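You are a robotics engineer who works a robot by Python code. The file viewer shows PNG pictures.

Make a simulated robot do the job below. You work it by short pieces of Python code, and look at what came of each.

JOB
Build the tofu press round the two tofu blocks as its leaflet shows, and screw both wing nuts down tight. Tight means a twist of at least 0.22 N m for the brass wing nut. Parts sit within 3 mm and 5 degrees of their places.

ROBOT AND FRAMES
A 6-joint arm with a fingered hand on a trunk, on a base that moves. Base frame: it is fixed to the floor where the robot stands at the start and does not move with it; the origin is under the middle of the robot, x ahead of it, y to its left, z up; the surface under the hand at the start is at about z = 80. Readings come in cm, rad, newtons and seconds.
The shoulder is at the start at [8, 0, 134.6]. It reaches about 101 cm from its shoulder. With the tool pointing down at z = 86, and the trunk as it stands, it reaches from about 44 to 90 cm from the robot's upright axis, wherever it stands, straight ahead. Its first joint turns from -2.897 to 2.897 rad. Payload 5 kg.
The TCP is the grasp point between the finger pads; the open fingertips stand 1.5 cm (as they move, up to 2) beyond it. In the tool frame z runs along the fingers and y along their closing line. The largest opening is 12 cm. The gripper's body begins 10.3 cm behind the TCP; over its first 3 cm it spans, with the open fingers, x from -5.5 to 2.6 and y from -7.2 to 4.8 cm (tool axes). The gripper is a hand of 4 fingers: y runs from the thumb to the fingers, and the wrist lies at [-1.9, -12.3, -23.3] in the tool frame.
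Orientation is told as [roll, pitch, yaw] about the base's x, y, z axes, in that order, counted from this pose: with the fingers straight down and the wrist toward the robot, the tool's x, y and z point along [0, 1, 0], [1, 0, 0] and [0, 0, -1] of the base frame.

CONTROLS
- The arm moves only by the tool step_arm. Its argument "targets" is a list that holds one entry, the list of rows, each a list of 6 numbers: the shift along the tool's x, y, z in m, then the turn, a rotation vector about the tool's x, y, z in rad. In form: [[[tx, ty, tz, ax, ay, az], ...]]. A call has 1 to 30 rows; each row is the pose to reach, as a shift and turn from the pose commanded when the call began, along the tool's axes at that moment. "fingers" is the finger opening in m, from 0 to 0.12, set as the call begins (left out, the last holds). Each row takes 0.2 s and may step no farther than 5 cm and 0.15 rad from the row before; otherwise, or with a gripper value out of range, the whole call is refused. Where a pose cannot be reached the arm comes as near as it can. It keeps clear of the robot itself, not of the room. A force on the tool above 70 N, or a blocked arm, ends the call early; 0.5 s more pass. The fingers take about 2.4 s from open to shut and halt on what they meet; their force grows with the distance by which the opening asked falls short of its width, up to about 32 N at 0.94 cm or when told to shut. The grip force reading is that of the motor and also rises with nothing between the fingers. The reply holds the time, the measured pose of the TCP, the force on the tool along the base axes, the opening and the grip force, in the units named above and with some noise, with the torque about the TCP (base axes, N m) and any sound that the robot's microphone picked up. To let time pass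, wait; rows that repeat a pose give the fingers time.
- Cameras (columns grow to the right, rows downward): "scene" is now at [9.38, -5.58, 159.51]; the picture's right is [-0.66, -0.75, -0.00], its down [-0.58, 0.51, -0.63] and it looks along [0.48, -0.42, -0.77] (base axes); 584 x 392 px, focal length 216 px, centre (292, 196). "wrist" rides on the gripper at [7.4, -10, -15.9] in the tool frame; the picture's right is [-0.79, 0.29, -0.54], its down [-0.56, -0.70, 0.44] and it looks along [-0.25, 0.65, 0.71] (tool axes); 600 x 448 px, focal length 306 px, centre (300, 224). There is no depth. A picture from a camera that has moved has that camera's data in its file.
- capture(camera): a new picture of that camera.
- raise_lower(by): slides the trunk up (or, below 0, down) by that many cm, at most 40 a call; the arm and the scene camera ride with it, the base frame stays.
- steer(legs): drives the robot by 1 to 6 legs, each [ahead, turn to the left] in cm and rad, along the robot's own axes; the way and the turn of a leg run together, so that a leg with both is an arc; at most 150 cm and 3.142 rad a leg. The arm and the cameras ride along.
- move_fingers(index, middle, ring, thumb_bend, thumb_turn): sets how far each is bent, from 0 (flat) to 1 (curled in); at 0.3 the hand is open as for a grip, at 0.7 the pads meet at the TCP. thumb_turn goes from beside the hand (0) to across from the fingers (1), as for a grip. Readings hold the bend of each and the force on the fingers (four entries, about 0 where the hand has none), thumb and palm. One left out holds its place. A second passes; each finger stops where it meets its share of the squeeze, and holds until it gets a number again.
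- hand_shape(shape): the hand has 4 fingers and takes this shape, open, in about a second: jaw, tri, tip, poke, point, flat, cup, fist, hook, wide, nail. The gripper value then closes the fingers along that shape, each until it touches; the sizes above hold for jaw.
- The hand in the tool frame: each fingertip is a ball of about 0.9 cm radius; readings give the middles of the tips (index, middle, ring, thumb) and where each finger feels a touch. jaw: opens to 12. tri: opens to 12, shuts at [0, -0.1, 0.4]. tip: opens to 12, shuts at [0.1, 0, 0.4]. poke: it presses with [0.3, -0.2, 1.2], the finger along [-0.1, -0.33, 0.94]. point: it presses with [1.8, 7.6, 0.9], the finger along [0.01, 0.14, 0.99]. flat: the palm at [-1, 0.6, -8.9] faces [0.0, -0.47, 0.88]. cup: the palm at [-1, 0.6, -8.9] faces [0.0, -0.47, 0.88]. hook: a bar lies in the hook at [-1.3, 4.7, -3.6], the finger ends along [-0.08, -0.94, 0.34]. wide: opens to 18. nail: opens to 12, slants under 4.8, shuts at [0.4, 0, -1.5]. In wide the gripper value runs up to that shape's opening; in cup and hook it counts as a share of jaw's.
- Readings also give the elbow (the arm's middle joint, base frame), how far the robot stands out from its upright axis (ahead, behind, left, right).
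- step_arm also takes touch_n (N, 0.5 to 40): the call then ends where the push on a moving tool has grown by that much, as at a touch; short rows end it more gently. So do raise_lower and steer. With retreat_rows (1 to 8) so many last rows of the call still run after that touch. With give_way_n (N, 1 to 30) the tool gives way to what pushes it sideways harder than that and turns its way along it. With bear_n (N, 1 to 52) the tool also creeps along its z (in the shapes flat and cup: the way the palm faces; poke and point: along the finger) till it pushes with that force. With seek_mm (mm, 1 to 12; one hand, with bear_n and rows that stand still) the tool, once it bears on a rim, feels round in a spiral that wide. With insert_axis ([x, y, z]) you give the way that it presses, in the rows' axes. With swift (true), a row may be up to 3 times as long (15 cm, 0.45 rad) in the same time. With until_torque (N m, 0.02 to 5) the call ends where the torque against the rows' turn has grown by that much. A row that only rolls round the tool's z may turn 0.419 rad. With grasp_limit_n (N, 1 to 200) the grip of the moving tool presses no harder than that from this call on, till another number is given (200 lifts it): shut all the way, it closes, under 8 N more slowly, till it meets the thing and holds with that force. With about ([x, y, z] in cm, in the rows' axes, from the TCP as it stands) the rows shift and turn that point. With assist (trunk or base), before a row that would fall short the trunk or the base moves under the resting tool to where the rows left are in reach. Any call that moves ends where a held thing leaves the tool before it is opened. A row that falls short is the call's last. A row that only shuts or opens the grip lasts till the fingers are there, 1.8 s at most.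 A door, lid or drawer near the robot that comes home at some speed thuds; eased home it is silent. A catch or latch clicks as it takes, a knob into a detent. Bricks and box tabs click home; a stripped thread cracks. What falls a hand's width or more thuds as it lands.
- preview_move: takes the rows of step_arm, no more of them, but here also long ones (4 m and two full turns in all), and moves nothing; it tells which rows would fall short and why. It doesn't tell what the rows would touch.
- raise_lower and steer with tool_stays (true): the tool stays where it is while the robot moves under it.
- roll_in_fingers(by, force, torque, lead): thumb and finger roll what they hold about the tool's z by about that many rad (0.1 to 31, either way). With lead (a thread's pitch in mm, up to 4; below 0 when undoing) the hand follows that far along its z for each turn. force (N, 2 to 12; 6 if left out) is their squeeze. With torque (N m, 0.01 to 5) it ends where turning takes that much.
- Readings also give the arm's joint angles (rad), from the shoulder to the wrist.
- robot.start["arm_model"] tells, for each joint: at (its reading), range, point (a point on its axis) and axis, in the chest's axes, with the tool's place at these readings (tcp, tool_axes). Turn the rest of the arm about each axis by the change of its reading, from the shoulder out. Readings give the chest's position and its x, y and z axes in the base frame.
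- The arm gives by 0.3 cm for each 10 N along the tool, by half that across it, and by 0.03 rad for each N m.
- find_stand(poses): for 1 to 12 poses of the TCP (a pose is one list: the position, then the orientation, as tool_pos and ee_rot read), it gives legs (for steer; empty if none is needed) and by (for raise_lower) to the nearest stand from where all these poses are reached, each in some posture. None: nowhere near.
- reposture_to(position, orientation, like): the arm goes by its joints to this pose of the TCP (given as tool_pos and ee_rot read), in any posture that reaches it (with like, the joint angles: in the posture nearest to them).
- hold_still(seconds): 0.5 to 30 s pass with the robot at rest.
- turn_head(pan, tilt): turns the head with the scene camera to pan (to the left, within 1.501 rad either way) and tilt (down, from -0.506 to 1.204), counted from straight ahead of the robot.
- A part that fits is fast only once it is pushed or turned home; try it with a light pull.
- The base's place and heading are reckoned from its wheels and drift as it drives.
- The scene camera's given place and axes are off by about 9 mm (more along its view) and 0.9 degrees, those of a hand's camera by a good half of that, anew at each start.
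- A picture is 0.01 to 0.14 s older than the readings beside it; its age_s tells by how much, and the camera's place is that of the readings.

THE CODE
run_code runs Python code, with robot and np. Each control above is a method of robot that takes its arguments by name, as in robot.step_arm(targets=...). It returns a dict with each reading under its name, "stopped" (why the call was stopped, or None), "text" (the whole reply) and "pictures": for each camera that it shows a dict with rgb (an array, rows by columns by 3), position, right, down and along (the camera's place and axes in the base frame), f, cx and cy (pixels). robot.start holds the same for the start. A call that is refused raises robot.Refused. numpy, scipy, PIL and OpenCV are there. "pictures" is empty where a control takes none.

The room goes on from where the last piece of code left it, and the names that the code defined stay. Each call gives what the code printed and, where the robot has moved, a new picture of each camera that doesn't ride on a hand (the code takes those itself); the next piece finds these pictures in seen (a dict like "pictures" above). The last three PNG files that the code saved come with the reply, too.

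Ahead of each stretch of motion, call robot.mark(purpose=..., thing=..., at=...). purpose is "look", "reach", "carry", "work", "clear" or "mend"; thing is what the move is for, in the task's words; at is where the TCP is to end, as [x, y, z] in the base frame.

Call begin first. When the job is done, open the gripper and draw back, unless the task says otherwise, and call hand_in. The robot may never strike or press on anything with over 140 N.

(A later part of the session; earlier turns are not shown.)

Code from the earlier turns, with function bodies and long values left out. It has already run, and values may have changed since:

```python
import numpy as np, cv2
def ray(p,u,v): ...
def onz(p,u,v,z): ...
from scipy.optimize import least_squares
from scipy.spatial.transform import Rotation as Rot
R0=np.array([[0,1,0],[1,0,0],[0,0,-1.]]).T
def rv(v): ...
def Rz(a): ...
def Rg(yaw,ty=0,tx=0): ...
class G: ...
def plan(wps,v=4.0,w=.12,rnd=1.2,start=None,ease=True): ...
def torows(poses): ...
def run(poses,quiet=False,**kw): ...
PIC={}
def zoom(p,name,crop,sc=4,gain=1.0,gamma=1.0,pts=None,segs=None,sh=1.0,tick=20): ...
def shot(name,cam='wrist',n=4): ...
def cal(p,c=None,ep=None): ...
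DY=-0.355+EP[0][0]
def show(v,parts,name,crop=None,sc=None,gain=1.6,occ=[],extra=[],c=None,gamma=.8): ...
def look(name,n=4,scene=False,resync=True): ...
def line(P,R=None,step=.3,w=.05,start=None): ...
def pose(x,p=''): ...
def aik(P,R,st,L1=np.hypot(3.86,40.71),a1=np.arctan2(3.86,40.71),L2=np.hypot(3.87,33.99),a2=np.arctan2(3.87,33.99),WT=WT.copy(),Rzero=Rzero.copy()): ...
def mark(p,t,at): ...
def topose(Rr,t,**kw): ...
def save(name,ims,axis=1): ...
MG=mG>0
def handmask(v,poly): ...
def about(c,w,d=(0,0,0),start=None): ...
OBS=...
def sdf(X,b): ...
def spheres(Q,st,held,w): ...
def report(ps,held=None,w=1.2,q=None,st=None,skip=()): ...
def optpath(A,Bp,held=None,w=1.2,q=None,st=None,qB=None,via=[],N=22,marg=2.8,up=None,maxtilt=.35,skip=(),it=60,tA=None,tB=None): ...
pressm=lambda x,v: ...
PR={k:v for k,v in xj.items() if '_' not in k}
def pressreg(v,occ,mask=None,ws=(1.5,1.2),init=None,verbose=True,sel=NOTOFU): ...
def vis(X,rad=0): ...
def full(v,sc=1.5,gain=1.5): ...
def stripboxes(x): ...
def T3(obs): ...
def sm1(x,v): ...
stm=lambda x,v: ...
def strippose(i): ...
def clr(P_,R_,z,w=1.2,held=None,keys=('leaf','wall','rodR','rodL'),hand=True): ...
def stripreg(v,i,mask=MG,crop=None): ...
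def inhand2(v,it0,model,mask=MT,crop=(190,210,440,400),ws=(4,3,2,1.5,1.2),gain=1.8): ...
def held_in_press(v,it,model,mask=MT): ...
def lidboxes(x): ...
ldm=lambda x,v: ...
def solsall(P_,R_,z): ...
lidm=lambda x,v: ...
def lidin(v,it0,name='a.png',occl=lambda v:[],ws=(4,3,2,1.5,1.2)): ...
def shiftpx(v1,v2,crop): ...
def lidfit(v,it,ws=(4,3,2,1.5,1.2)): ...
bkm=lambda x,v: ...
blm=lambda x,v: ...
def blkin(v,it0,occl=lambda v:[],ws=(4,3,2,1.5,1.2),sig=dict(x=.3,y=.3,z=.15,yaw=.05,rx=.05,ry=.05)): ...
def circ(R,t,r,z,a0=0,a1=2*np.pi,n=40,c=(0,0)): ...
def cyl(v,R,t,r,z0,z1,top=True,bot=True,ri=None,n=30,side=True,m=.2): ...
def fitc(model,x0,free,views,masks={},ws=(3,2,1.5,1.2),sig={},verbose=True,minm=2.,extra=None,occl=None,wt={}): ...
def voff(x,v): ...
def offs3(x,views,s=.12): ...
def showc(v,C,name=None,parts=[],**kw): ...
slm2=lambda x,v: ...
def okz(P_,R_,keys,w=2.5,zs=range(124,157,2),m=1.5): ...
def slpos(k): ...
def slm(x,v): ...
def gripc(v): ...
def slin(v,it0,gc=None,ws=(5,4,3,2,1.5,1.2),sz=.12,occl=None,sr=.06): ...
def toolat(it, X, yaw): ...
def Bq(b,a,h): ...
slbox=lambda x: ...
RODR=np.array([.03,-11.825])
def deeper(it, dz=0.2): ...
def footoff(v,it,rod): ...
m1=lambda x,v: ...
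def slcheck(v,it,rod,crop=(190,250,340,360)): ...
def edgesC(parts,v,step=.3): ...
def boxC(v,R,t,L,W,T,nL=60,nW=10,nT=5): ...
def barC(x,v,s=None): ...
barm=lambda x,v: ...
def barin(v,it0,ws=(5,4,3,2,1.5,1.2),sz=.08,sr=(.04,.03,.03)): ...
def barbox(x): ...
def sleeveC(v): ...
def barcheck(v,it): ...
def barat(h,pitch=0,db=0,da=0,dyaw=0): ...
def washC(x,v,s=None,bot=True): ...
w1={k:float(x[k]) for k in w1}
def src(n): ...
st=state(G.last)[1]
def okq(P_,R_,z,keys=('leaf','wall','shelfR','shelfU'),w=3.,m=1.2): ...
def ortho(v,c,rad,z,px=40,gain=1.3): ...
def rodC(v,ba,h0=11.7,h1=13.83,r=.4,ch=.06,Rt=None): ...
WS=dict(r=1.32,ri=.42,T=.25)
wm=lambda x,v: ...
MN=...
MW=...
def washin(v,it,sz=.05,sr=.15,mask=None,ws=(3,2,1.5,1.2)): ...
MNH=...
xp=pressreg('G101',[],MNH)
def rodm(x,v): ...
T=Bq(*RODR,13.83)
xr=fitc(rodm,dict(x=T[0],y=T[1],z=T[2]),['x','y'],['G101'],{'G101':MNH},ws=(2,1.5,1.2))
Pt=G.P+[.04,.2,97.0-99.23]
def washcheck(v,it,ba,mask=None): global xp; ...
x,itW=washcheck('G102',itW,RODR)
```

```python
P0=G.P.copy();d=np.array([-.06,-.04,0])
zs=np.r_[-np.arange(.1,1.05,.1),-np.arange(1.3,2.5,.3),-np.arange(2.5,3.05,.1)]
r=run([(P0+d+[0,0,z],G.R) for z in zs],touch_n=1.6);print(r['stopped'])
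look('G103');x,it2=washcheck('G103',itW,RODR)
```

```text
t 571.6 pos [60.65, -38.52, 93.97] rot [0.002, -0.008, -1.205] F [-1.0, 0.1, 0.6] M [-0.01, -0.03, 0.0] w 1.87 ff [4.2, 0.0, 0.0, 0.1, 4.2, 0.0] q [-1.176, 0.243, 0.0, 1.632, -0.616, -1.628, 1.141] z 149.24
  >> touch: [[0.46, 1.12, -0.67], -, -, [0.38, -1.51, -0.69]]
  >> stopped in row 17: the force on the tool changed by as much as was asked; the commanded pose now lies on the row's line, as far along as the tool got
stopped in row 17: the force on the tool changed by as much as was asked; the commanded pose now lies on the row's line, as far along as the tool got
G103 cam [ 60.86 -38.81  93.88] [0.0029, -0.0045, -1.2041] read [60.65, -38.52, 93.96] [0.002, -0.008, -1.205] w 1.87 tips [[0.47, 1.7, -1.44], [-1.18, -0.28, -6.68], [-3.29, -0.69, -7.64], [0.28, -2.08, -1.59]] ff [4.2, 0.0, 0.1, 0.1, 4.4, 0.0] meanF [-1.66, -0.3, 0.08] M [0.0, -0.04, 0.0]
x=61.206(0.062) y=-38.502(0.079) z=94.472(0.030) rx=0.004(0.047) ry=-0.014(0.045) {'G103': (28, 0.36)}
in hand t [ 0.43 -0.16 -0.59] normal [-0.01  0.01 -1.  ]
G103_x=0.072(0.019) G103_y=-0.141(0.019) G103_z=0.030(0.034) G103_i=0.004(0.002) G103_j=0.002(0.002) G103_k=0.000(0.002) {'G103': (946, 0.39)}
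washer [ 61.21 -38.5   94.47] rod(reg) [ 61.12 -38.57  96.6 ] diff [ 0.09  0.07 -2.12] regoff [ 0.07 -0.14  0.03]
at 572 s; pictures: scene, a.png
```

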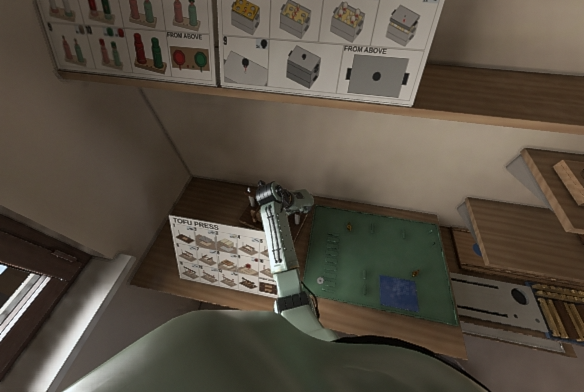

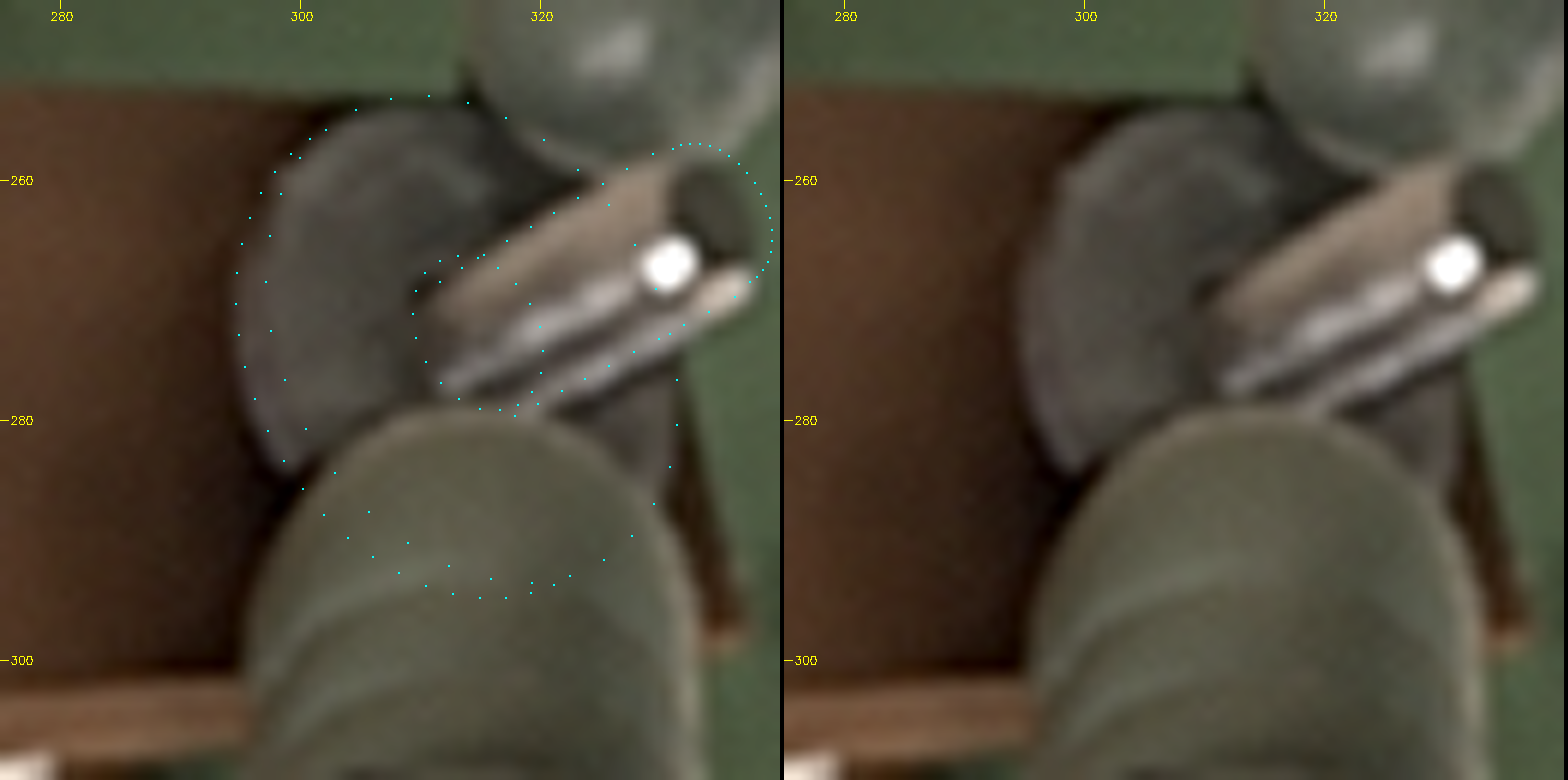

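```python
n1=pose(w1)[0][:,2];print('normal',n1,Rz(-DY)@n1)
def Rtilt(yaw,n,f=1.):
    R_=Rg(yaw);w=np.cross(-R_[:,2],n);return rv(w/np.linalg.norm(w)*np.arcsin(np.linalg.norm(w))*f)@R_
C1=np.array([34.29,-42.50,81.41])-n1*.28
for f in (1,.5,0.001):
  for yaw in (-.9,-.7,-.55,-.372,-.2,0,2.2,2.4,2.6,2.77,2.95,3.14):
    R_=Rtilt(yaw,n1,f);P_=C1-R_@itW[1]
    print(f,yaw,[z for z in range(110,157,2) if okq(P_,R_,z) is not None])
```

```text
normal [0.03 0.19 0.98] [-0.04  0.19  0.98]
1 -0.9 []
1 -0.7 [152, 154]
1 -0.55 []
1 -0.372 []
1 -0.2 [154, 156]
1 0 [156]
1 2.2 [154, 156]
1 2.4 [154, 156]
1 2.6 [156]
1 2.77 []
1 2.95 []
1 3.14 []
0.5 -0.9 [154, 156]
0.5 -0.7 [154, 156]
0.5 -0.55 []
0.5 -0.372 []
0.5 -0.2 [154, 156]
0.5 0 [156]
0.5 2.2 [154, 156]
0.5 2.4 [154, 156]
0.5 2.6 [156]
0.5 2.77 []
0.5 2.95 []
0.5 3.14 []
0.001 -0.9 [154, 156]
0.001 -0.7 [154, 156]
0.001 -0.55 []
0.001 -0.372 []
0.001 -0.2 [154, 156]
0.001 0 [156]
0.001 2.2 [154, 156]
0.001 2.4 [156]
0.001 2.6 []
0.001 2.77 []
0.001 2.95 []
0.001 3.14 [156]
at 572 s; pictures: none, as the robot has not moved
```

```python
for yaw in (-.7,-.55,-.372,-.2,2.4,2.77,3.0):
    R_=Rtilt(yaw,n1,1);P_=C1-R_@itW[1]
    for z in (149.2,155.5):
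        s=np.r_[st[:3],z];o=[]
        for q in aik(P_,R_,s):
            if q[5]<0 and abs(q[4])<1.75:
                _,_,X,rad,el=spheres(np.array([q]),s,None,3.);o.append((np.round(q,2).tolist(),el[0].round(1).tolist(),round(float((sdf(X,OBS['leaf'])-rad).min()),1)))
        print(yaw,z,o)
    e=Rot.from_matrix(R_@R0.T).as_euler('xyz')
    print('   stand',robot.find_stand(poses=[list(map(float,np.r_[P_,e]))])['text'][:200].replace('\n',' | '))
```

```text
-0.7 149.2 [([-1.0, -0.5, 0.0, 1.92, -0.64, -0.93, 0.78], [-0.7, -13.4, -37.6], 3.0)]
-0.7 155.5 [([-1.0, -0.44, 0.0, 1.69, -0.73, -0.79, 0.92], [0.4, -11.7, -38.4], 3.0), ([2.14, -1.07, 0.0, 1.69, 0.52, -1.27, -2.95], [26.3, 28.4, -23.0], 3.0)]
   stand legs: [[0.0, -1.571], [7.5, 0.0], [0.0, 1.571]] | by: 0.0
-0.55 149.2 [([-0.89, -0.51, 0.0, 1.93, -0.48, -0.82, 0.48], [-2.3, -12.8, -37.4], 4.7)]
-0.55 155.5 [([-0.89, -0.46, 0.0, 1.71, -0.57, -0.67, 0.61], [-1.1, -11.3, -38.2], 4.7)]
   stand legs: [[0.0, -1.571], [7.5, 0.0], [0.0, 1.571]] | by: 0.0
-0.372 149.2 [([-0.76, -0.51, 0.0, 1.95, -0.23, -0.76, 0.06], [-3.9, -11.4, -37.4], 6.6)]
-0.372 155.5 [([-0.76, -0.46, 0.0, 1.73, -0.28, -0.59, 0.13], [-2.6, -10.1, -38.2], 6.6), ([2.38, -1.08, 0.0, 1.73, 0.16, -1.34, 3.0], [32.6, 23.6, -22.7], 6.6)]
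   stand legs: [[0.0, -1.571], [7.5, 0.0], [0.0, 1.571]] | by: 0.0
-0.2 149.2 [([-0.65, -0.5, 0.0, 1.95, 0.02, -0.78, -0.35], [-4.8, -9.7, -37.6], 8.5)]
-0.2 155.5 [([-0.65, -0.45, 0.0, 1.73, 0.03, -0.61, -0.36], [-3.3, -8.6, -38.3], 8.5), ([2.49, -1.09, 0.0, 1.73, -0.02, -1.31, 2.81], [35.4, 20.8, -22.1], 8.5)]
   stand legs: [[0.0, 0.785], [-10.61, 0.0], [0.0, -0.785]] | by: 0.0
2.4 149.2 []
2.4 155.5 [([-0.76, 0.11, 0.0, 1.24, 0.07, -1.91, -2.7], [14.1, 5.9, -40.0], 7.0)]
   stand legs: [[0.0, 0.785], [-10.61, 0.0], [0.0, -0.785]] | by: 0.0
2.77 149.2 []
2.77 155.5 [([-0.87, 0.13, 0.0, 1.19, -0.09, -1.95, -2.97], [13.9, 7.0, -39.9], 3.2)]
   stand legs: [[0.0, -0.464], [-16.77, 0.0], [0.0, 0.726]] | by: 0.0
3.0 149.2 []
3.0 155.5 []
   stand legs: [[0.0, -0.464], [-16.77, 0.0], [0.0, 0.464]] | by: 0.0
at 572 s; pictures: scene
```

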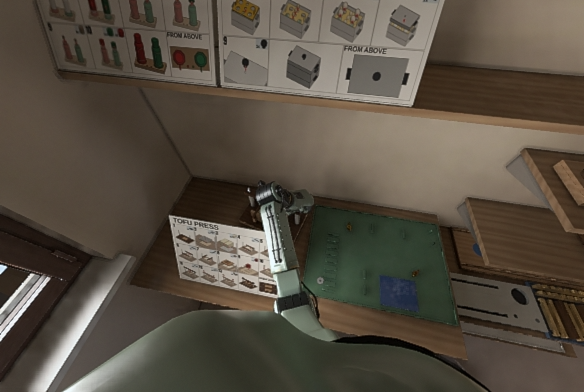

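```python
print(Rz(-DY)@n1, np.arctan2(n1[1],n1[0]))
for f in (1,.7):
  for yaw in (.6,.8,1.0,1.2,1.4,1.6,1.8):
    R_=Rtilt(yaw,n1,f);P_=C1-R_@itW[1]
    print(f,yaw,[z for z in range(130,157,2) if okq(P_,R_,z) is not None],solsall(P_,R_,149.24))
def onx(v,u,w,x):
    c=cal(PIC[v]);P,R=PIC[v]['tool'];o=(c['position']-P)@R;d=ray(c,u,w)@R;return o+d*(x-o[0])/d[0]
print(onx('G97',330,237,.3),onx('G97',347,211,.3),onx('G97',359,198,.3),onx('G97',311,306,.26),onx('G97',294,345,1.2))
vv=['G37','G43','G44','G89','G29'];xx,ks,sg_=offs3({**w1,**WS,'z':81.13},vv,.1)
xx=fitc(lambda x,v:washC(x,v,bot=False),xx,['x','y','z','rx','ry']+ks,vv,{},ws=(2,1.5),sig=sg_);print(pose(xx)[0][:,2])
```

```text
[-0.04  0.19  0.98] 1.390820034659665
1 0.6 [130, 132] [[-0.4, -0.31, 0.0, 1.88, 0.47, -1.33, -1.42]]
1 0.8 [132, 134, 136, 138, 140, 142, 144, 146, 148, 150, 152, 154, 156] [[-0.41, -0.25, 0.0, 1.84, 0.48, -1.47, -1.57]]
1 1.0 [136, 138, 140, 142, 144, 146, 148, 150, 152, 154, 156] [[-0.43, -0.19, 0.0, 1.79, 0.47, -1.59, -1.71]]
1 1.2 [140, 142, 144, 146, 148, 150, 152, 154, 156] [[-0.46, -0.14, 0.0, 1.75, 0.45, -1.7, -1.84]]
1 1.4 [144, 146, 148, 150, 152, 154, 156] [[-0.5, -0.09, 0.0, 1.69, 0.41, -1.8, -1.97]]
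1 1.6 [146, 148, 150, 152, 154, 156] [[-0.54, -0.04, 0.0, 1.64, 0.37, -1.88, -2.1]]
1 1.8 [150, 152, 154, 156] [[-0.59, -0.0, 0.0, 1.59, 0.31, -1.96, -2.24]]
0.7 0.6 [130, 132, 134] [[-0.36, -0.29, 0.0, 1.85, 0.53, -1.38, -1.45]]
0.7 0.8 [132, 134, 136, 138, 140, 142, 144, 146, 148, 150, 152, 154, 156] [[-0.37, -0.23, 0.0, 1.81, 0.53, -1.51, -1.6]]
0.7 1.0 [136, 138, 140, 142, 144, 146, 148, 150, 152, 154, 156] [[-0.39, -0.17, 0.0, 1.76, 0.52, -1.63, -1.73]]
0.7 1.2 [140, 142, 144, 146, 148, 150, 152, 154, 156] [[-0.42, -0.12, 0.0, 1.71, 0.5, -1.73, -1.86]]
0.7 1.4 [144, 146, 148, 150, 152, 154, 156] [[-0.46, -0.07, 0.0, 1.66, 0.46, -1.83, -2.0]]
0.7 1.6 [148, 150, 152, 154, 156] [[-0.51, -0.03, 0.0, 1.61, 0.41, -1.91, -2.13]]
0.7 1.8 [150, 152, 154, 156] [[-0.56, 0.01, 0.0, 1.57, 0.35, -1.98, -2.27]]
[ 0.3   2.86 -1.12] [ 0.3   4.62 -2.38] [ 0.3   5.18 -3.47] [ 0.26 -2.58 -1.36] [ 1.2  -5.55 -2.68]
x=34.298(0.050) y=-42.543(0.053) z=81.203(0.114) rx=-0.192(0.003) ry=0.015(0.016) {'G37': (52, 0.13), 'G43': (52, 0.23), 'G44': (51, 0.26), 'G89': (45, 0.32), 'G29': (31, 0.72)}
[0.02 0.19 0.98]
at 572 s; pictures: none, as the robot has not moved
```

```python
P0=G.P.copy()
mark('clear','washer',P0+[0,0,3.6])
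r=run([(P0+[0,0,-.1],G.R)]*3+[(P0+[0,0,z],G.R) for z in(.3,1.2,2.4,3.6)],fingers=.033)
look('G104');save('a.png',zoom(PIC['G104'],None,(230,230,350,340),8,1.6,.8))
R1=Rtilt(1.15,n1);C1=np.array([34.29,-42.52,81.43])-n1*.28
HB=(C1-R1@[.3,-.03,-.59]+n1*2.6,R1)
ps=optpath((G.P,G.R),HB,None,3.3,N=24,marg=2.8,via=[((G.P+HB[0])/2+[0,-3,8],Rg(0))])
path=plan(ps[1:],v=3.8,w=.135,rnd=1.);print(report(path,None,3.3));print(np.round([p[0] for p in path],1))
print(robot.preview_move(targets=[torows(path)])['text'][:300])
```

```text
t 573.9 pos [60.61, -38.55, 97.35] rot [0.004, -0.007, -1.204] F [-0.1, -0.4, 0.7] M [0.01, 0.01, 0.0] w 3.31 ff [0.0, 0.0, 0.1, 0.1, 0.0, 0.0] q [-1.176, 0.26, 0.0, 1.714, -0.621, -1.709, 1.086] z 149.24
G104 cam [ 60.73 -38.76  97.41] [0.0038, -0.0032, -1.2041] read [60.62, -38.56, 97.3] [0.003, -0.007, -1.206] w 3.31 tips [[0.28, 2.64, -1.48], [-1.17, -0.43, -5.59], [-3.29, -0.82, -6.62], [0.34, -2.68, -1.6]] ff [0.0, 0.0, 0.0, 0.1, 0.0, 0.0] meanF [0.1, 0.03, -0.08] M [0.02, -0.04, 0.04]
opt cost 22.6 pen 0.03
rows 20 mdq 0.17 q4min 1.74 |q6|max 1.74 {'desk': '-0.2(row19,hand6)', 'rack': '0.0(row19,hand0)', 'rodR': '0.9(row0,hand0)', 'leaf': '2.8(row8,hand20)', 'slR': '3.7(row0,hand0)', 'bar': '2.0(row0,hand0)'} qend [-0.46 -0.16  0.    1.84  0.46 -1.74 -1.77]
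True
[[ 60.4 -39.   97.6]
 [ 59.4 -39.6  97.9]
 [ 58.1 -40.3  98.3]
 [ 56.7 -40.9  98.3]
 [ 55.3 -41.3  98. ]
 [ 53.8 -41.7  97.5]
 [ 52.4 -41.9  96.8]
 [ 51.  -42.1  96. ]
 [ 49.5 -42.2  95.1]
 [ 48.  -42.3  94.1]
 [ 46.5 -42.3  93. ]
 [ 45.1 -42.4  91.8]
 [ 43.6 -42.4  90.6]
 [ 42.1 -42.4  89.4]
 [ 40.5 -42.3  88.1]
 [ 39.  -42.3  86.9]
 [ 37.5 -42.3  85.6]
 [ 36.  -42.3  84.3]
 [ 35.  -42.3  83.4]
 [ 34.6 -42.3  83.1]]
every row is in reach
fingertips at the last pose, as now bent (base frame): [[35.4, -39.4, 84.3], [35.7, -41.9, 88.9], [37.5, -42.9, 90.1], [33.3, -44.1, 85.4]]
at 574 s; pictures: scene, a.png
```

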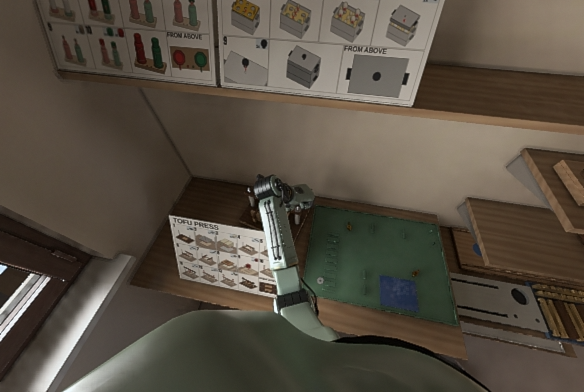

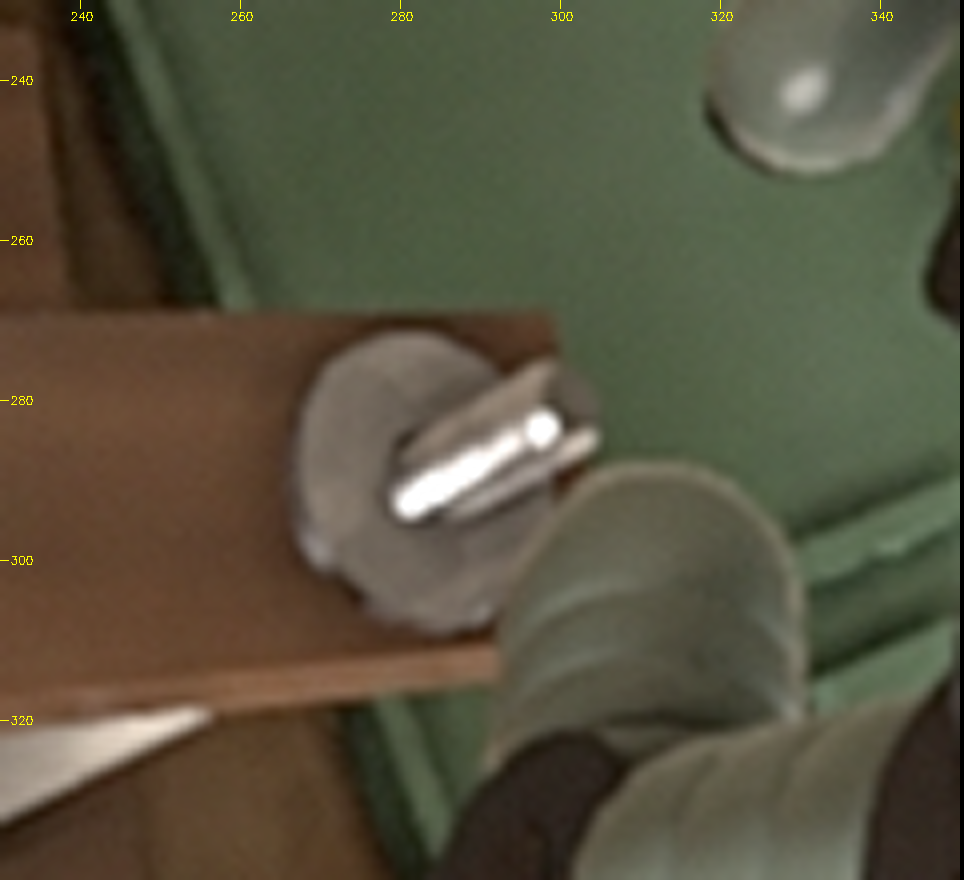

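```python
mark('reach','washer',C1-R1@[.3,-.03,-.59])
r=run(path)
look('G105');save('a.png',zoom(PIC['G105'],None,(200,190,400,390),5,1.3,.9))
```

```text
t 578.6 pos [34.41, -42.16, 83.29] rot [-0.047, 0.197, 1.143] F [-0.8, 0.7, -0.7] M [-0.01, -0.02, 0.03] w 3.31 ff [0.0, 0.0, 0.1, 0.1, 0.0, 0.1] q [-0.466, -0.164, 0.0, 1.854, 0.456, -1.74, -1.754] z 149.25
G105 cam [ 34.55 -42.08  83.37] [-0.0446, 0.2, 1.1426] read [34.41, -42.17, 83.29] [-0.045, 0.198, 1.143] w 3.31 tips [[0.28, 2.64, -1.48], [-1.17, -0.43, -5.59], [-3.29, -0.82, -6.62], [0.34, -2.68, -1.6]] ff [0.0, 0.0, 0.1, 0.1, 0.0, 0.0] meanF [0.19, 0.03, -0.05] M [0.0, 0.01, -0.01]
at 579 s; pictures: scene, a.png
```

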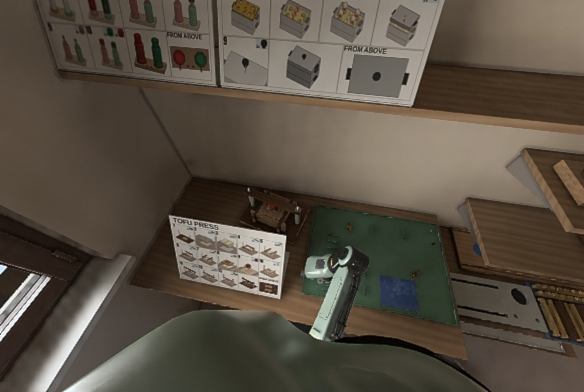

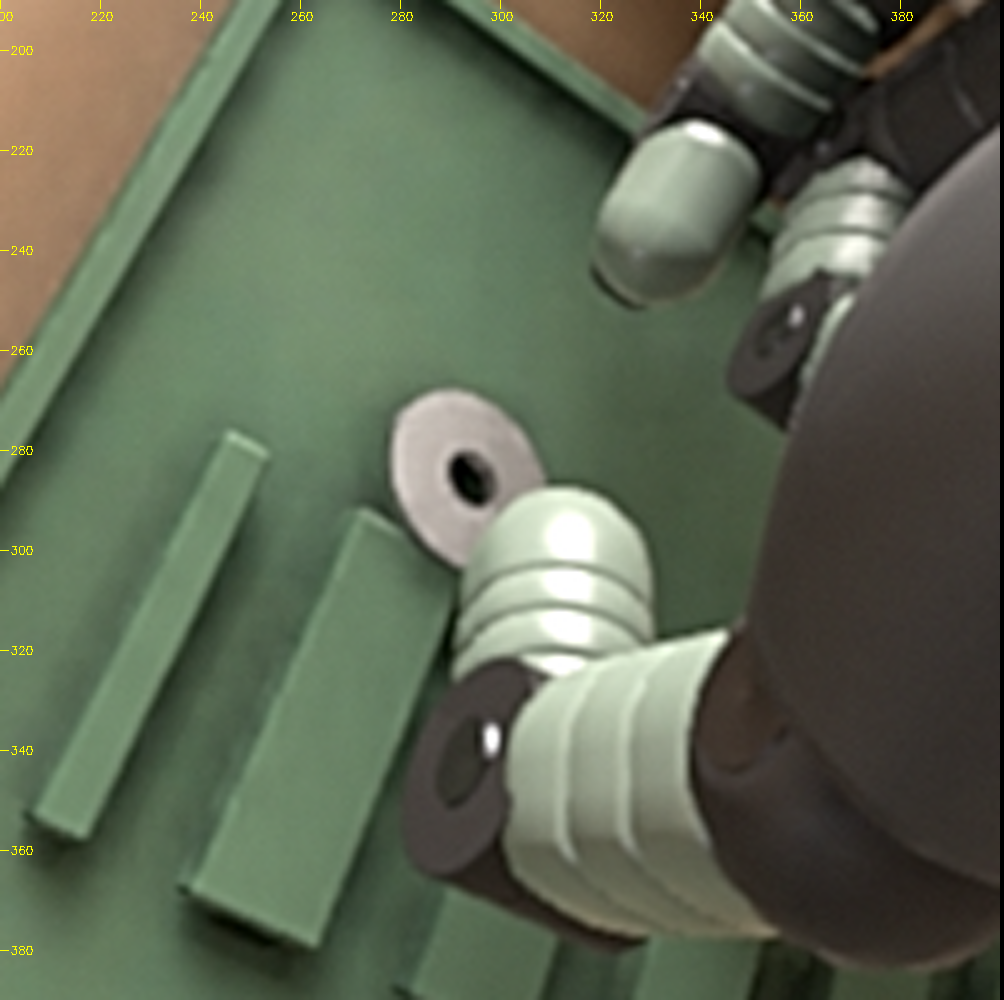

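```python
vv=['G105','G37','G43','G44','G89'];xx,ks,sg_=offs3({**xx},vv,.1)
xx=fitc(lambda x,v:washC(x,v,bot=False),xx,['x','y','z','rx','ry']+ks,vv,{'G105':MN},ws=(3,2,1.5),sig=sg_);print(pose(xx)[0][:,2],[voff(xx,v).round(2).tolist() for v in vv])
P,R=PIC['G105']['tool'];Rr,t=pose(xx);print('in tool',(t+voff(xx,'G105')-P)@R,R.T@Rr[:,2])
save('a.png',showc('G105',washC(xx,'G105'),sc=12,gain=1.1))
```

```text
x=34.289(0.052) y=-42.540(0.053) z=81.192(0.106) rx=-0.195(0.005) ry=0.011(0.019) {'G105': (36, 0.77), 'G37': (52, 0.13), 'G43': (52, 0.25), 'G44': (52, 0.23), 'G89': (46, 0.31)}
[0.01 0.19 0.98] [[-0.02, 0.01, -0.01], [0.04, -0.0, -0.0], [-0.02, 0.04, -0.01], [-0.01, -0.06, 0.01], [-0.0, 0.01, 0.01]]
in tool [ 0.17 -0.09  2.25] [ 0.03 -0.02 -1.  ]
at 579 s; pictures: a.png
```

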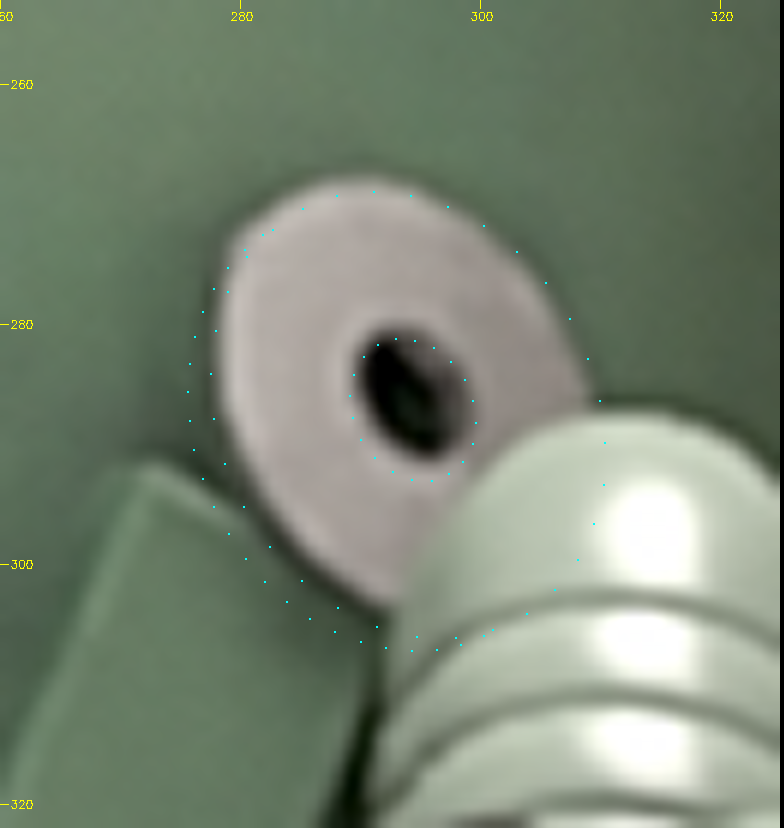

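```python
def ontz(v,u,w,z):
    c=cal(PIC[v]);P,R=PIC[v]['tool'];o=(c['position']-P)@R;d=ray(c,u,w)@R;return o+d*(z-o[2])/d[2]
c=ontz('G105',294.3,285.6,1.97);print(c)
x1=dict(xx);t=P+R@(c+[0,0,.28]);x1={**topose(Rr,t)}
x1=fitc(wm,x1,['x','y','rx','ry'],['G105'],{'G105':MN},ws=(1.2,1.),sig=dict(rx=.05,ry=.05))
Rr,t=pose(x1);cw=(t-P)@R;print('in tool',cw,R.T@Rr[:,2])
save('a.png',showc('G105',wm(x1,'G105'),sc=12,gain=1.1))
```

```text
[0.22 0.01 1.97]
x=34.224(0.068) y=-42.484(0.050) rx=-0.194(0.047) ry=0.013(0.048) {'G105': (28, 0.29)}
in tool [ 0.23 -0.06  2.26] [ 0.02 -0.02 -1.  ]
at 579 s; pictures: a.png
```

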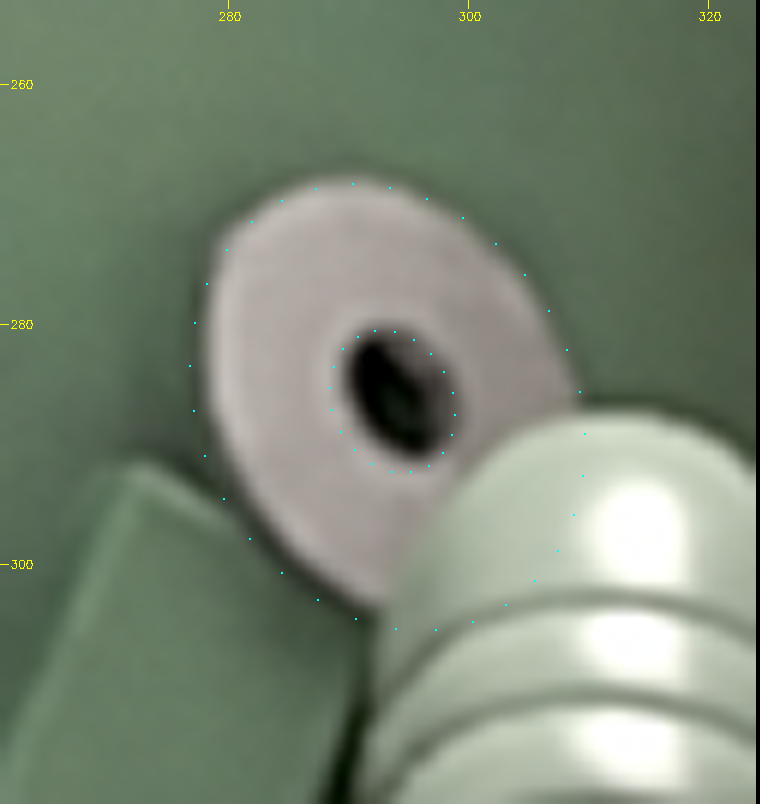

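```python
vv=['G105','G37','G43','G44'];x0=dict(xx);x0.update(rx=-.27,ry=-.03,r=1.30,ri=.41);x0,ks,sg_=offs3(x0,vv,.12)
sg_.update(rx=.3,ry=.3,r=.03,ri=.03)
x3=fitc(lambda x,v:washC(x,v,bot=False),x0,['x','y','z','rx','ry','r','ri']+ks,vv,{'G105':MN},ws=(2,1.5,1.2),sig=sg_,minm=6);print(pose(x3)[0][:,2],[voff(x3,v).round(2).tolist() for v in vv])
save('a.png',[showc(v,washC(x3,v,bot=False),sc=8,gain=1.0) for v in vv[:3]])
save('b.png',[showc(v,washC(x3,v,bot=True),sc=10,gain=.8) for v in ['G89','G90']]+[showc('G29',washC(x3,'G29',bot=True),sc=5,gain=.8)])
```

```text
x=34.289(0.069) y=-42.512(0.070) z=81.334(0.220) rx=-0.261(0.011) ry=-0.015(0.012) r=1.306(0.019) ri=0.396(0.015) {'G105': (34, 0.28), 'G37': (52, 0.14), 'G43': (52, 0.2), 'G44': (52, 0.13)}
[-0.01  0.26  0.97] [[-0.04, 0.04, -0.02], [0.06, -0.01, 0.0], [-0.01, 0.04, -0.01], [-0.01, -0.08, 0.02]]
at 579 s; pictures: a.png, b.png
```

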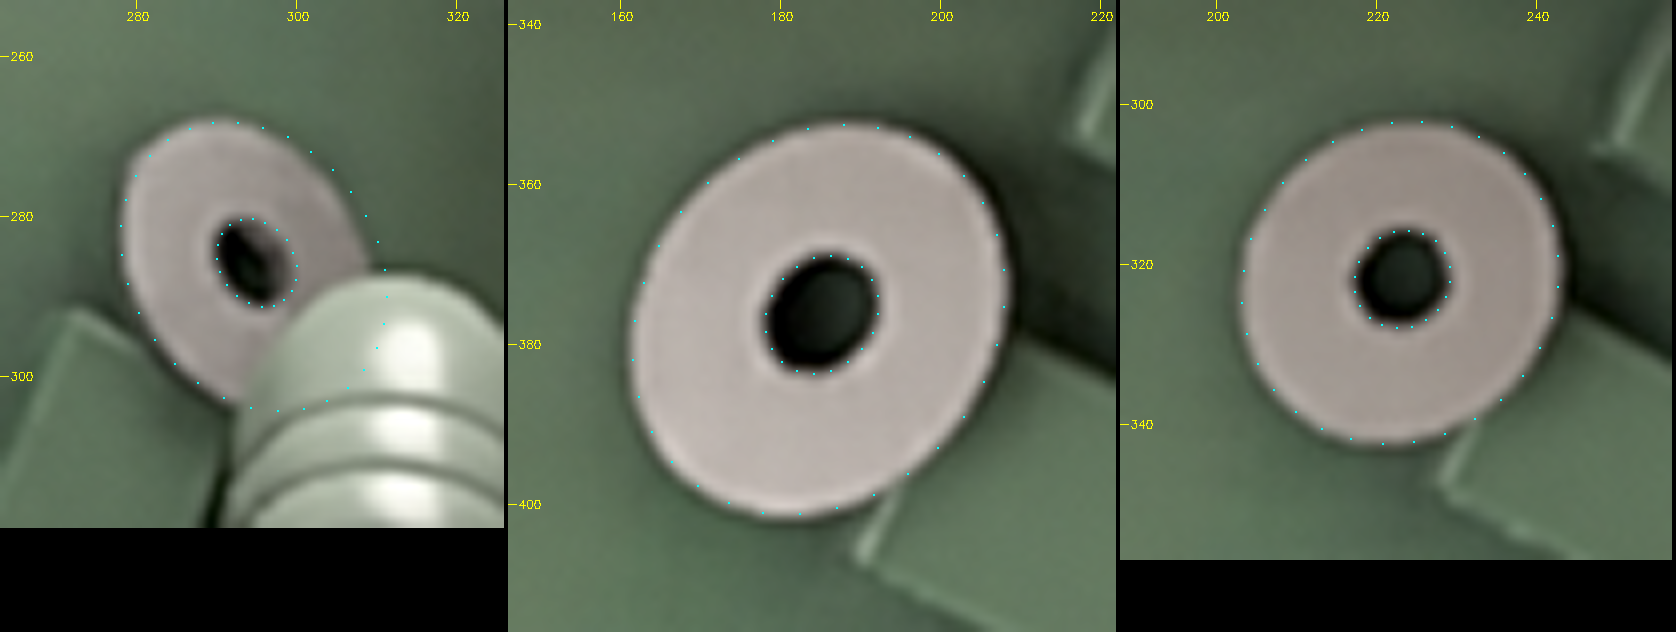

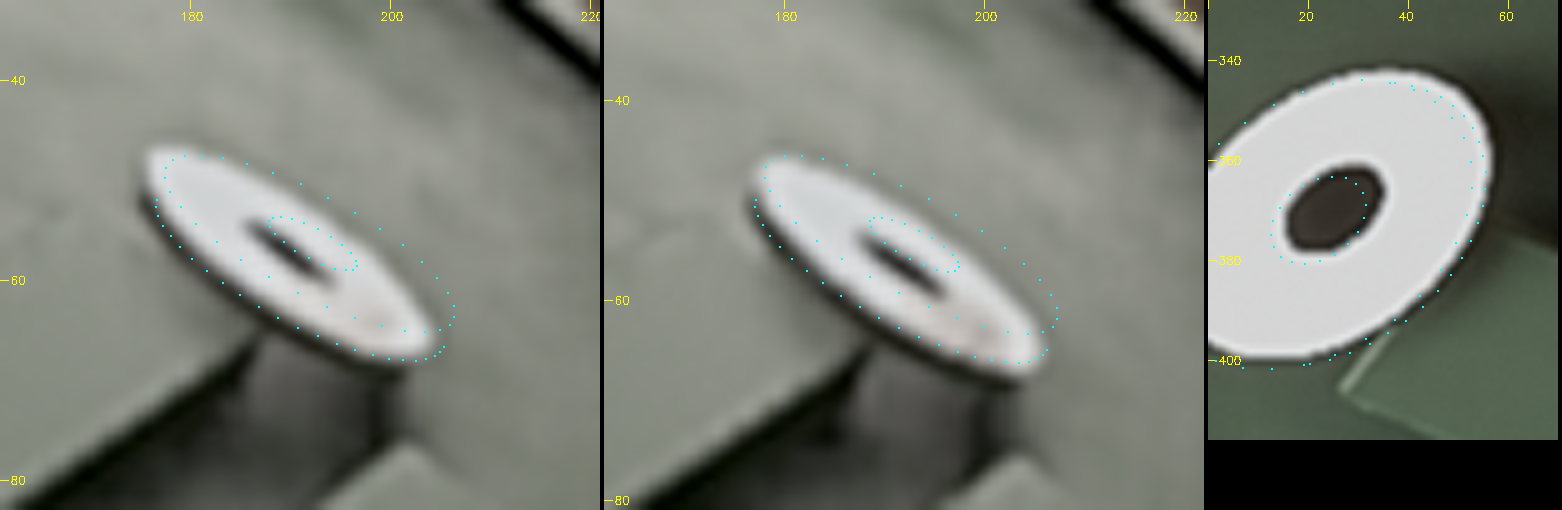

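```python
n1=np.array([0.,.245,.9695]);ctop=onz(cal(PIC['G105']),294.3,285.6,81.46);C1=ctop-n1*.28;print(C1)
R1=Rtilt(1.15,n1,.97)
Pt=C1-R1@[.31,-.04,-.3];print(Pt,G.P)
mark('reach','washer',Pt)
r=run(plan([(Pt+n1*1.4,R1),(Pt,R1)],v=.45,w=.03,rnd=.7),touch_n=2.5)
r=run([(G.P,G.R)]*5,bear_n=3);print(r['text'][:520])
p=shot('G106','wrist',4);p['ep']=G.ep;print(p['tool'][0]);P,R=p['tool'];print((C1-P)@R)
save('a.png',zoom(PIC['G106'],None,(260,210,380,340),7,1.2,.9))
```

```text
[ 34.25 -42.44  81.19]
[ 34.55 -42.6   80.92] [ 34.55 -42.08  83.37]
t 580.7 pos [34.62, -42.68, 80.8] rot [-0.097, 0.212, 1.14] F [-0.2, 0.0, 1.2] M [0.08, -0.01, 0.01] w 3.31 ff [1.7, 0.1, 0.0, 0.0, 0.0, 0.0] q [-0.461, -0.183, 0.0, 1.806, 0.442, -1.639, -1.819] z 149.25
  >> touch: [[0.73, 3.1, -0.68], -, -, -]
t 581.9 pos [34.65, -42.7, 80.79] rot [-0.097, 0.21, 1.14] F [0.4, 1.0, 3.7] M [0.08, -0.01, 0.02] w 3.3 ff [3.2, 0.0, 0.1, 0.0, 0.0, 0.0] q [-0.459, -0.183, 0.0, 1.805, 0.445, -1.639, -1.82] z 149.25
  >> mean force: [0.33, 0.47, 2.98]
  >> touch: [[0.68, 3.03, -0.65], -, -, -]
t: 581.9
tool_pos: [34.65, -42.7, 80.79]
ee_rot: [-0.097, 0.21, 1.14]
contact_force: [0.4, 1.0, 3.7]
mean force: [0.33, 0.47, 2.98]
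moment: [0.08, -0.01, 0.02]
gripper_width: 3.3
finger_force: 0.1
shape: nail
bend: [0.71, 0.93, 0.95, 0.48, 1.0]
finger forces: [3.2, 0.0, 0.1, 0.0, 0.0, 0.0]
fingertips: [[0.28, 2.64, -1.48], [-1.17, -0.43, -5.59], [-3.29, -0.82, -6.62], [0.34, -2.68, -1.6]]
touch: [[0.68, 3.03, -0.65], -, -, -]
joint angles: [-0.459, -0.183, 0.0, 1.805, 0.445, -1.639, -1.82]
elbow: [4.59, -28.03, 108
[ 34.69 -42.56  80.85]
[ 0.41 -0.14 -0.36]
at 582 s; pictures: scene, a.png
```

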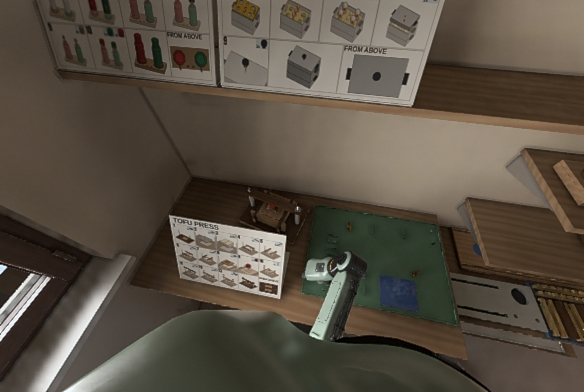

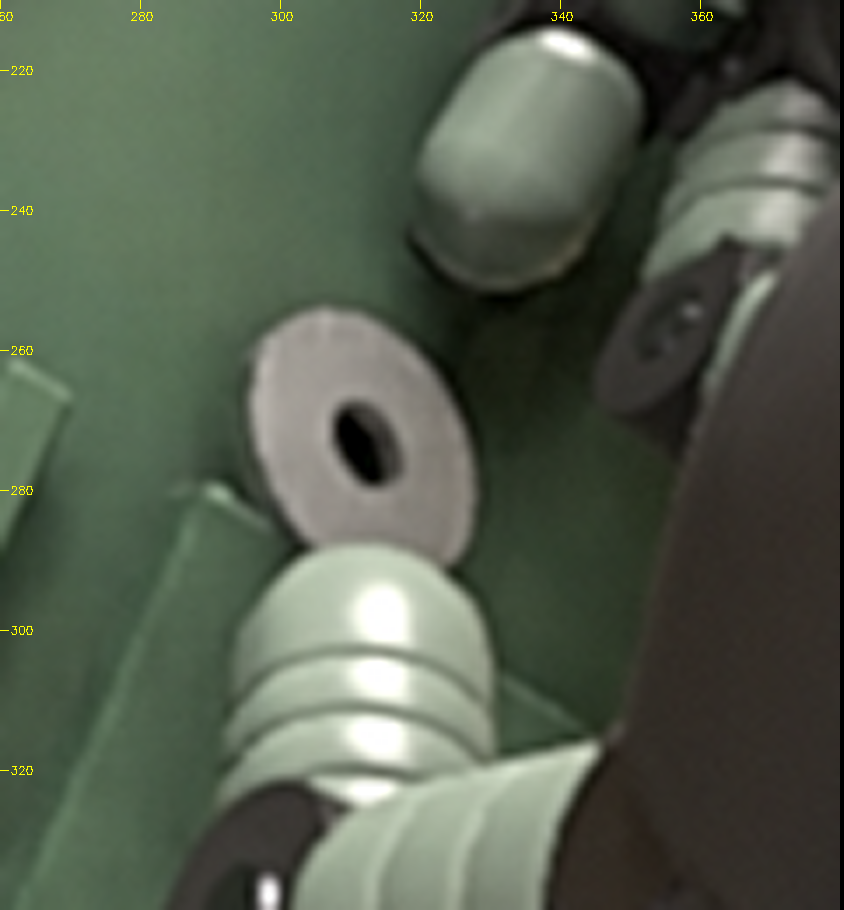

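```python
WS.update(r=1.305,ri=.40)
def ellfit(v,c0,rad,mask,rin=None):
    # radial edge search -> points of the strongest bright/dark step
    f=PIC[v]['rgbf'];a=np.linspace(0,2*np.pi,72,endpoint=False);rs=np.arange(rad[0],rad[1],.25);o=[]
    for t_ in a:
        p=np.array(c0)+rs[:,None]*[np.cos(t_),np.sin(t_)];pr=cv2.remap(f,(p[None,:,0]-.5).astype(np.float32),(p[None,:,1]-.5).astype(np.float32),cv2.INTER_CUBIC)[0]
        g=pr[:-4,0]-pr[4:,0];g=g if rin is None else -g;j=g.argmax();q=p[j+2]
        if not mask[int(q[1]),int(q[0])]: o.append(q)
    return np.array(o)
def ringpose(v,pts,z0,r=1.305,free_z=False):
    c=cal(PIC[v]);P,R=PIC[v]['tool'];o=(c['position']-P)@R;Dd=np.array([ray(c,*p)@R for p in pts])
    def res(z):
        t=np.array([z[0],z[1],z[4] if free_z else z0]);n=np.array([z[2],z[3],-1.]);n/=np.linalg.norm(n);X=o+Dd*(((t-o)@n)/(Dd@n))[:,None];return np.r_[(np.linalg.norm(X-t,axis=1)-(r if free_z else z[4]))/.02]
    s=least_squares(res,[.3,0,0,0,z0 if free_z else r],loss='soft_l1');print(v,np.round(s.x,3),'rms',np.round(np.median(np.abs(s.fun))*.02,3));return s.x
for v,c0,z0 in (('G106',(312.5,273.5),-.64),('G98',(315.5,271),-.85),('G105',(294,285.6),1.97)):
    pts=ellfit(v,c0,(9,25),MN|handmask(v,[(295,292),(305,284),(322,284),(332,295),(300,320)]));ringpose(v,pts,z0)
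    globals()['im_'+v]=zoom(PIC[v],None,(270,245,340,315),7,1.2,.9,pts=pts)
save('a.png',[im_G106,im_G98,im_G105])
```

```text
G106 [ 0.47 -0.13 -0.04  0.07  1.29] rms 0.007
G98 [ 0.39 -0.11 -0.02 -0.12  1.32] rms 0.017
G105 [ 0.21 -0.01 -0.03  0.1   1.33] rms 0.007
at 582 s; pictures: a.png
```

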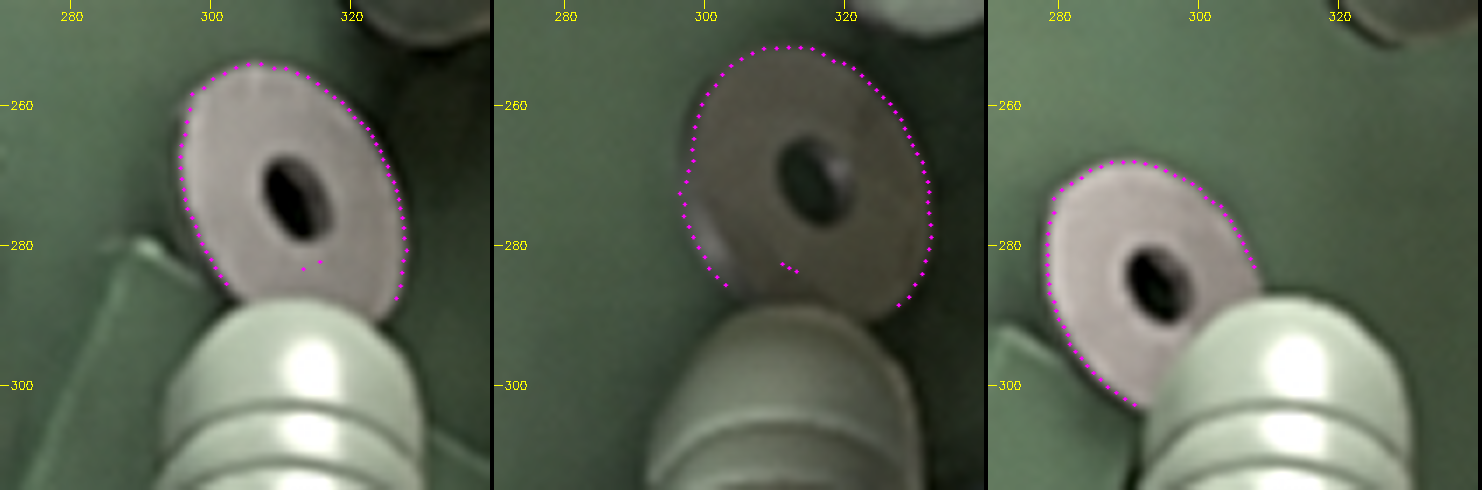

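```python
G.P,G.R=PIC['G106']['tool']
c=G.P+G.R@[.3,2.2,-.55]
P1,R1b=about(c,G.R@np.array([1.,0,0])*0);
Rn=Rtilt(1.14,n1,.86);P1=c-Rn@[.3,2.2,-.55]+Rn@[.1,-.05,0]
print(P1-G.P)
r=run(line(P1,Rn,step=.05,w=.01)+[(P1,Rn)]*5,bear_n=3,fingers=.024);print(r['text'][:520])
p=shot('G107','wrist',4);p['ep']=G.ep;print(p['tool'][0]);P,R=p['tool'];print((C1-P)@R)
save('a.png',zoom(PIC['G107'],None,(260,210,380,340),7,1.2,.9))
```

```text
[-0.13  0.   -0.05]
t 584.0 pos [34.53, -42.74, 80.75] rot [-0.093, 0.187, 1.134] F [-1.4, 0.2, 4.7] M [0.13, -0.02, 0.01] w 2.41 ff [4.7, 0.0, 0.0, 0.1, 0.0, 0.0] q [-0.438, -0.18, 0.0, 1.791, 0.464, -1.644, -1.829] z 149.25
  >> mean force: [-0.1, 0.06, 2.94]
  >> touch: [[0.75, 2.51, -0.72], -, -, -]
t: 584.0
tool_pos: [34.53, -42.74, 80.75]
ee_rot: [-0.093, 0.187, 1.134]
contact_force: [-1.4, 0.2, 4.7]
mean force: [-0.1, 0.06, 2.94]
moment: [0.13, -0.02, 0.01]
gripper_width: 2.41
finger_force: 0.0
shape: nail
bend: [0.72, 0.93, 0.95, 0.48, 1.0]
finger forces: [4.7, 0.0, 0.0, 0.1, 0.0, 0.0]
fingertips: [[0.4, 2.15, -1.55], [-1.26, -0.41, -5.49], [-3.38, -0.76, -6.47], [0.33, -2.21, -1.6]]
touch: [[0.75, 2.51, -0.72], -, -, -]
joint angles: [-0.438, -0.18, 0.0, 1.791, 0.464, -1.644, -1.829]
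elbow: [4.75, -27.95,
[ 34.51 -42.54  80.73]
[ 0.23 -0.11 -0.47]
at 584 s; pictures: scene, a.png
```

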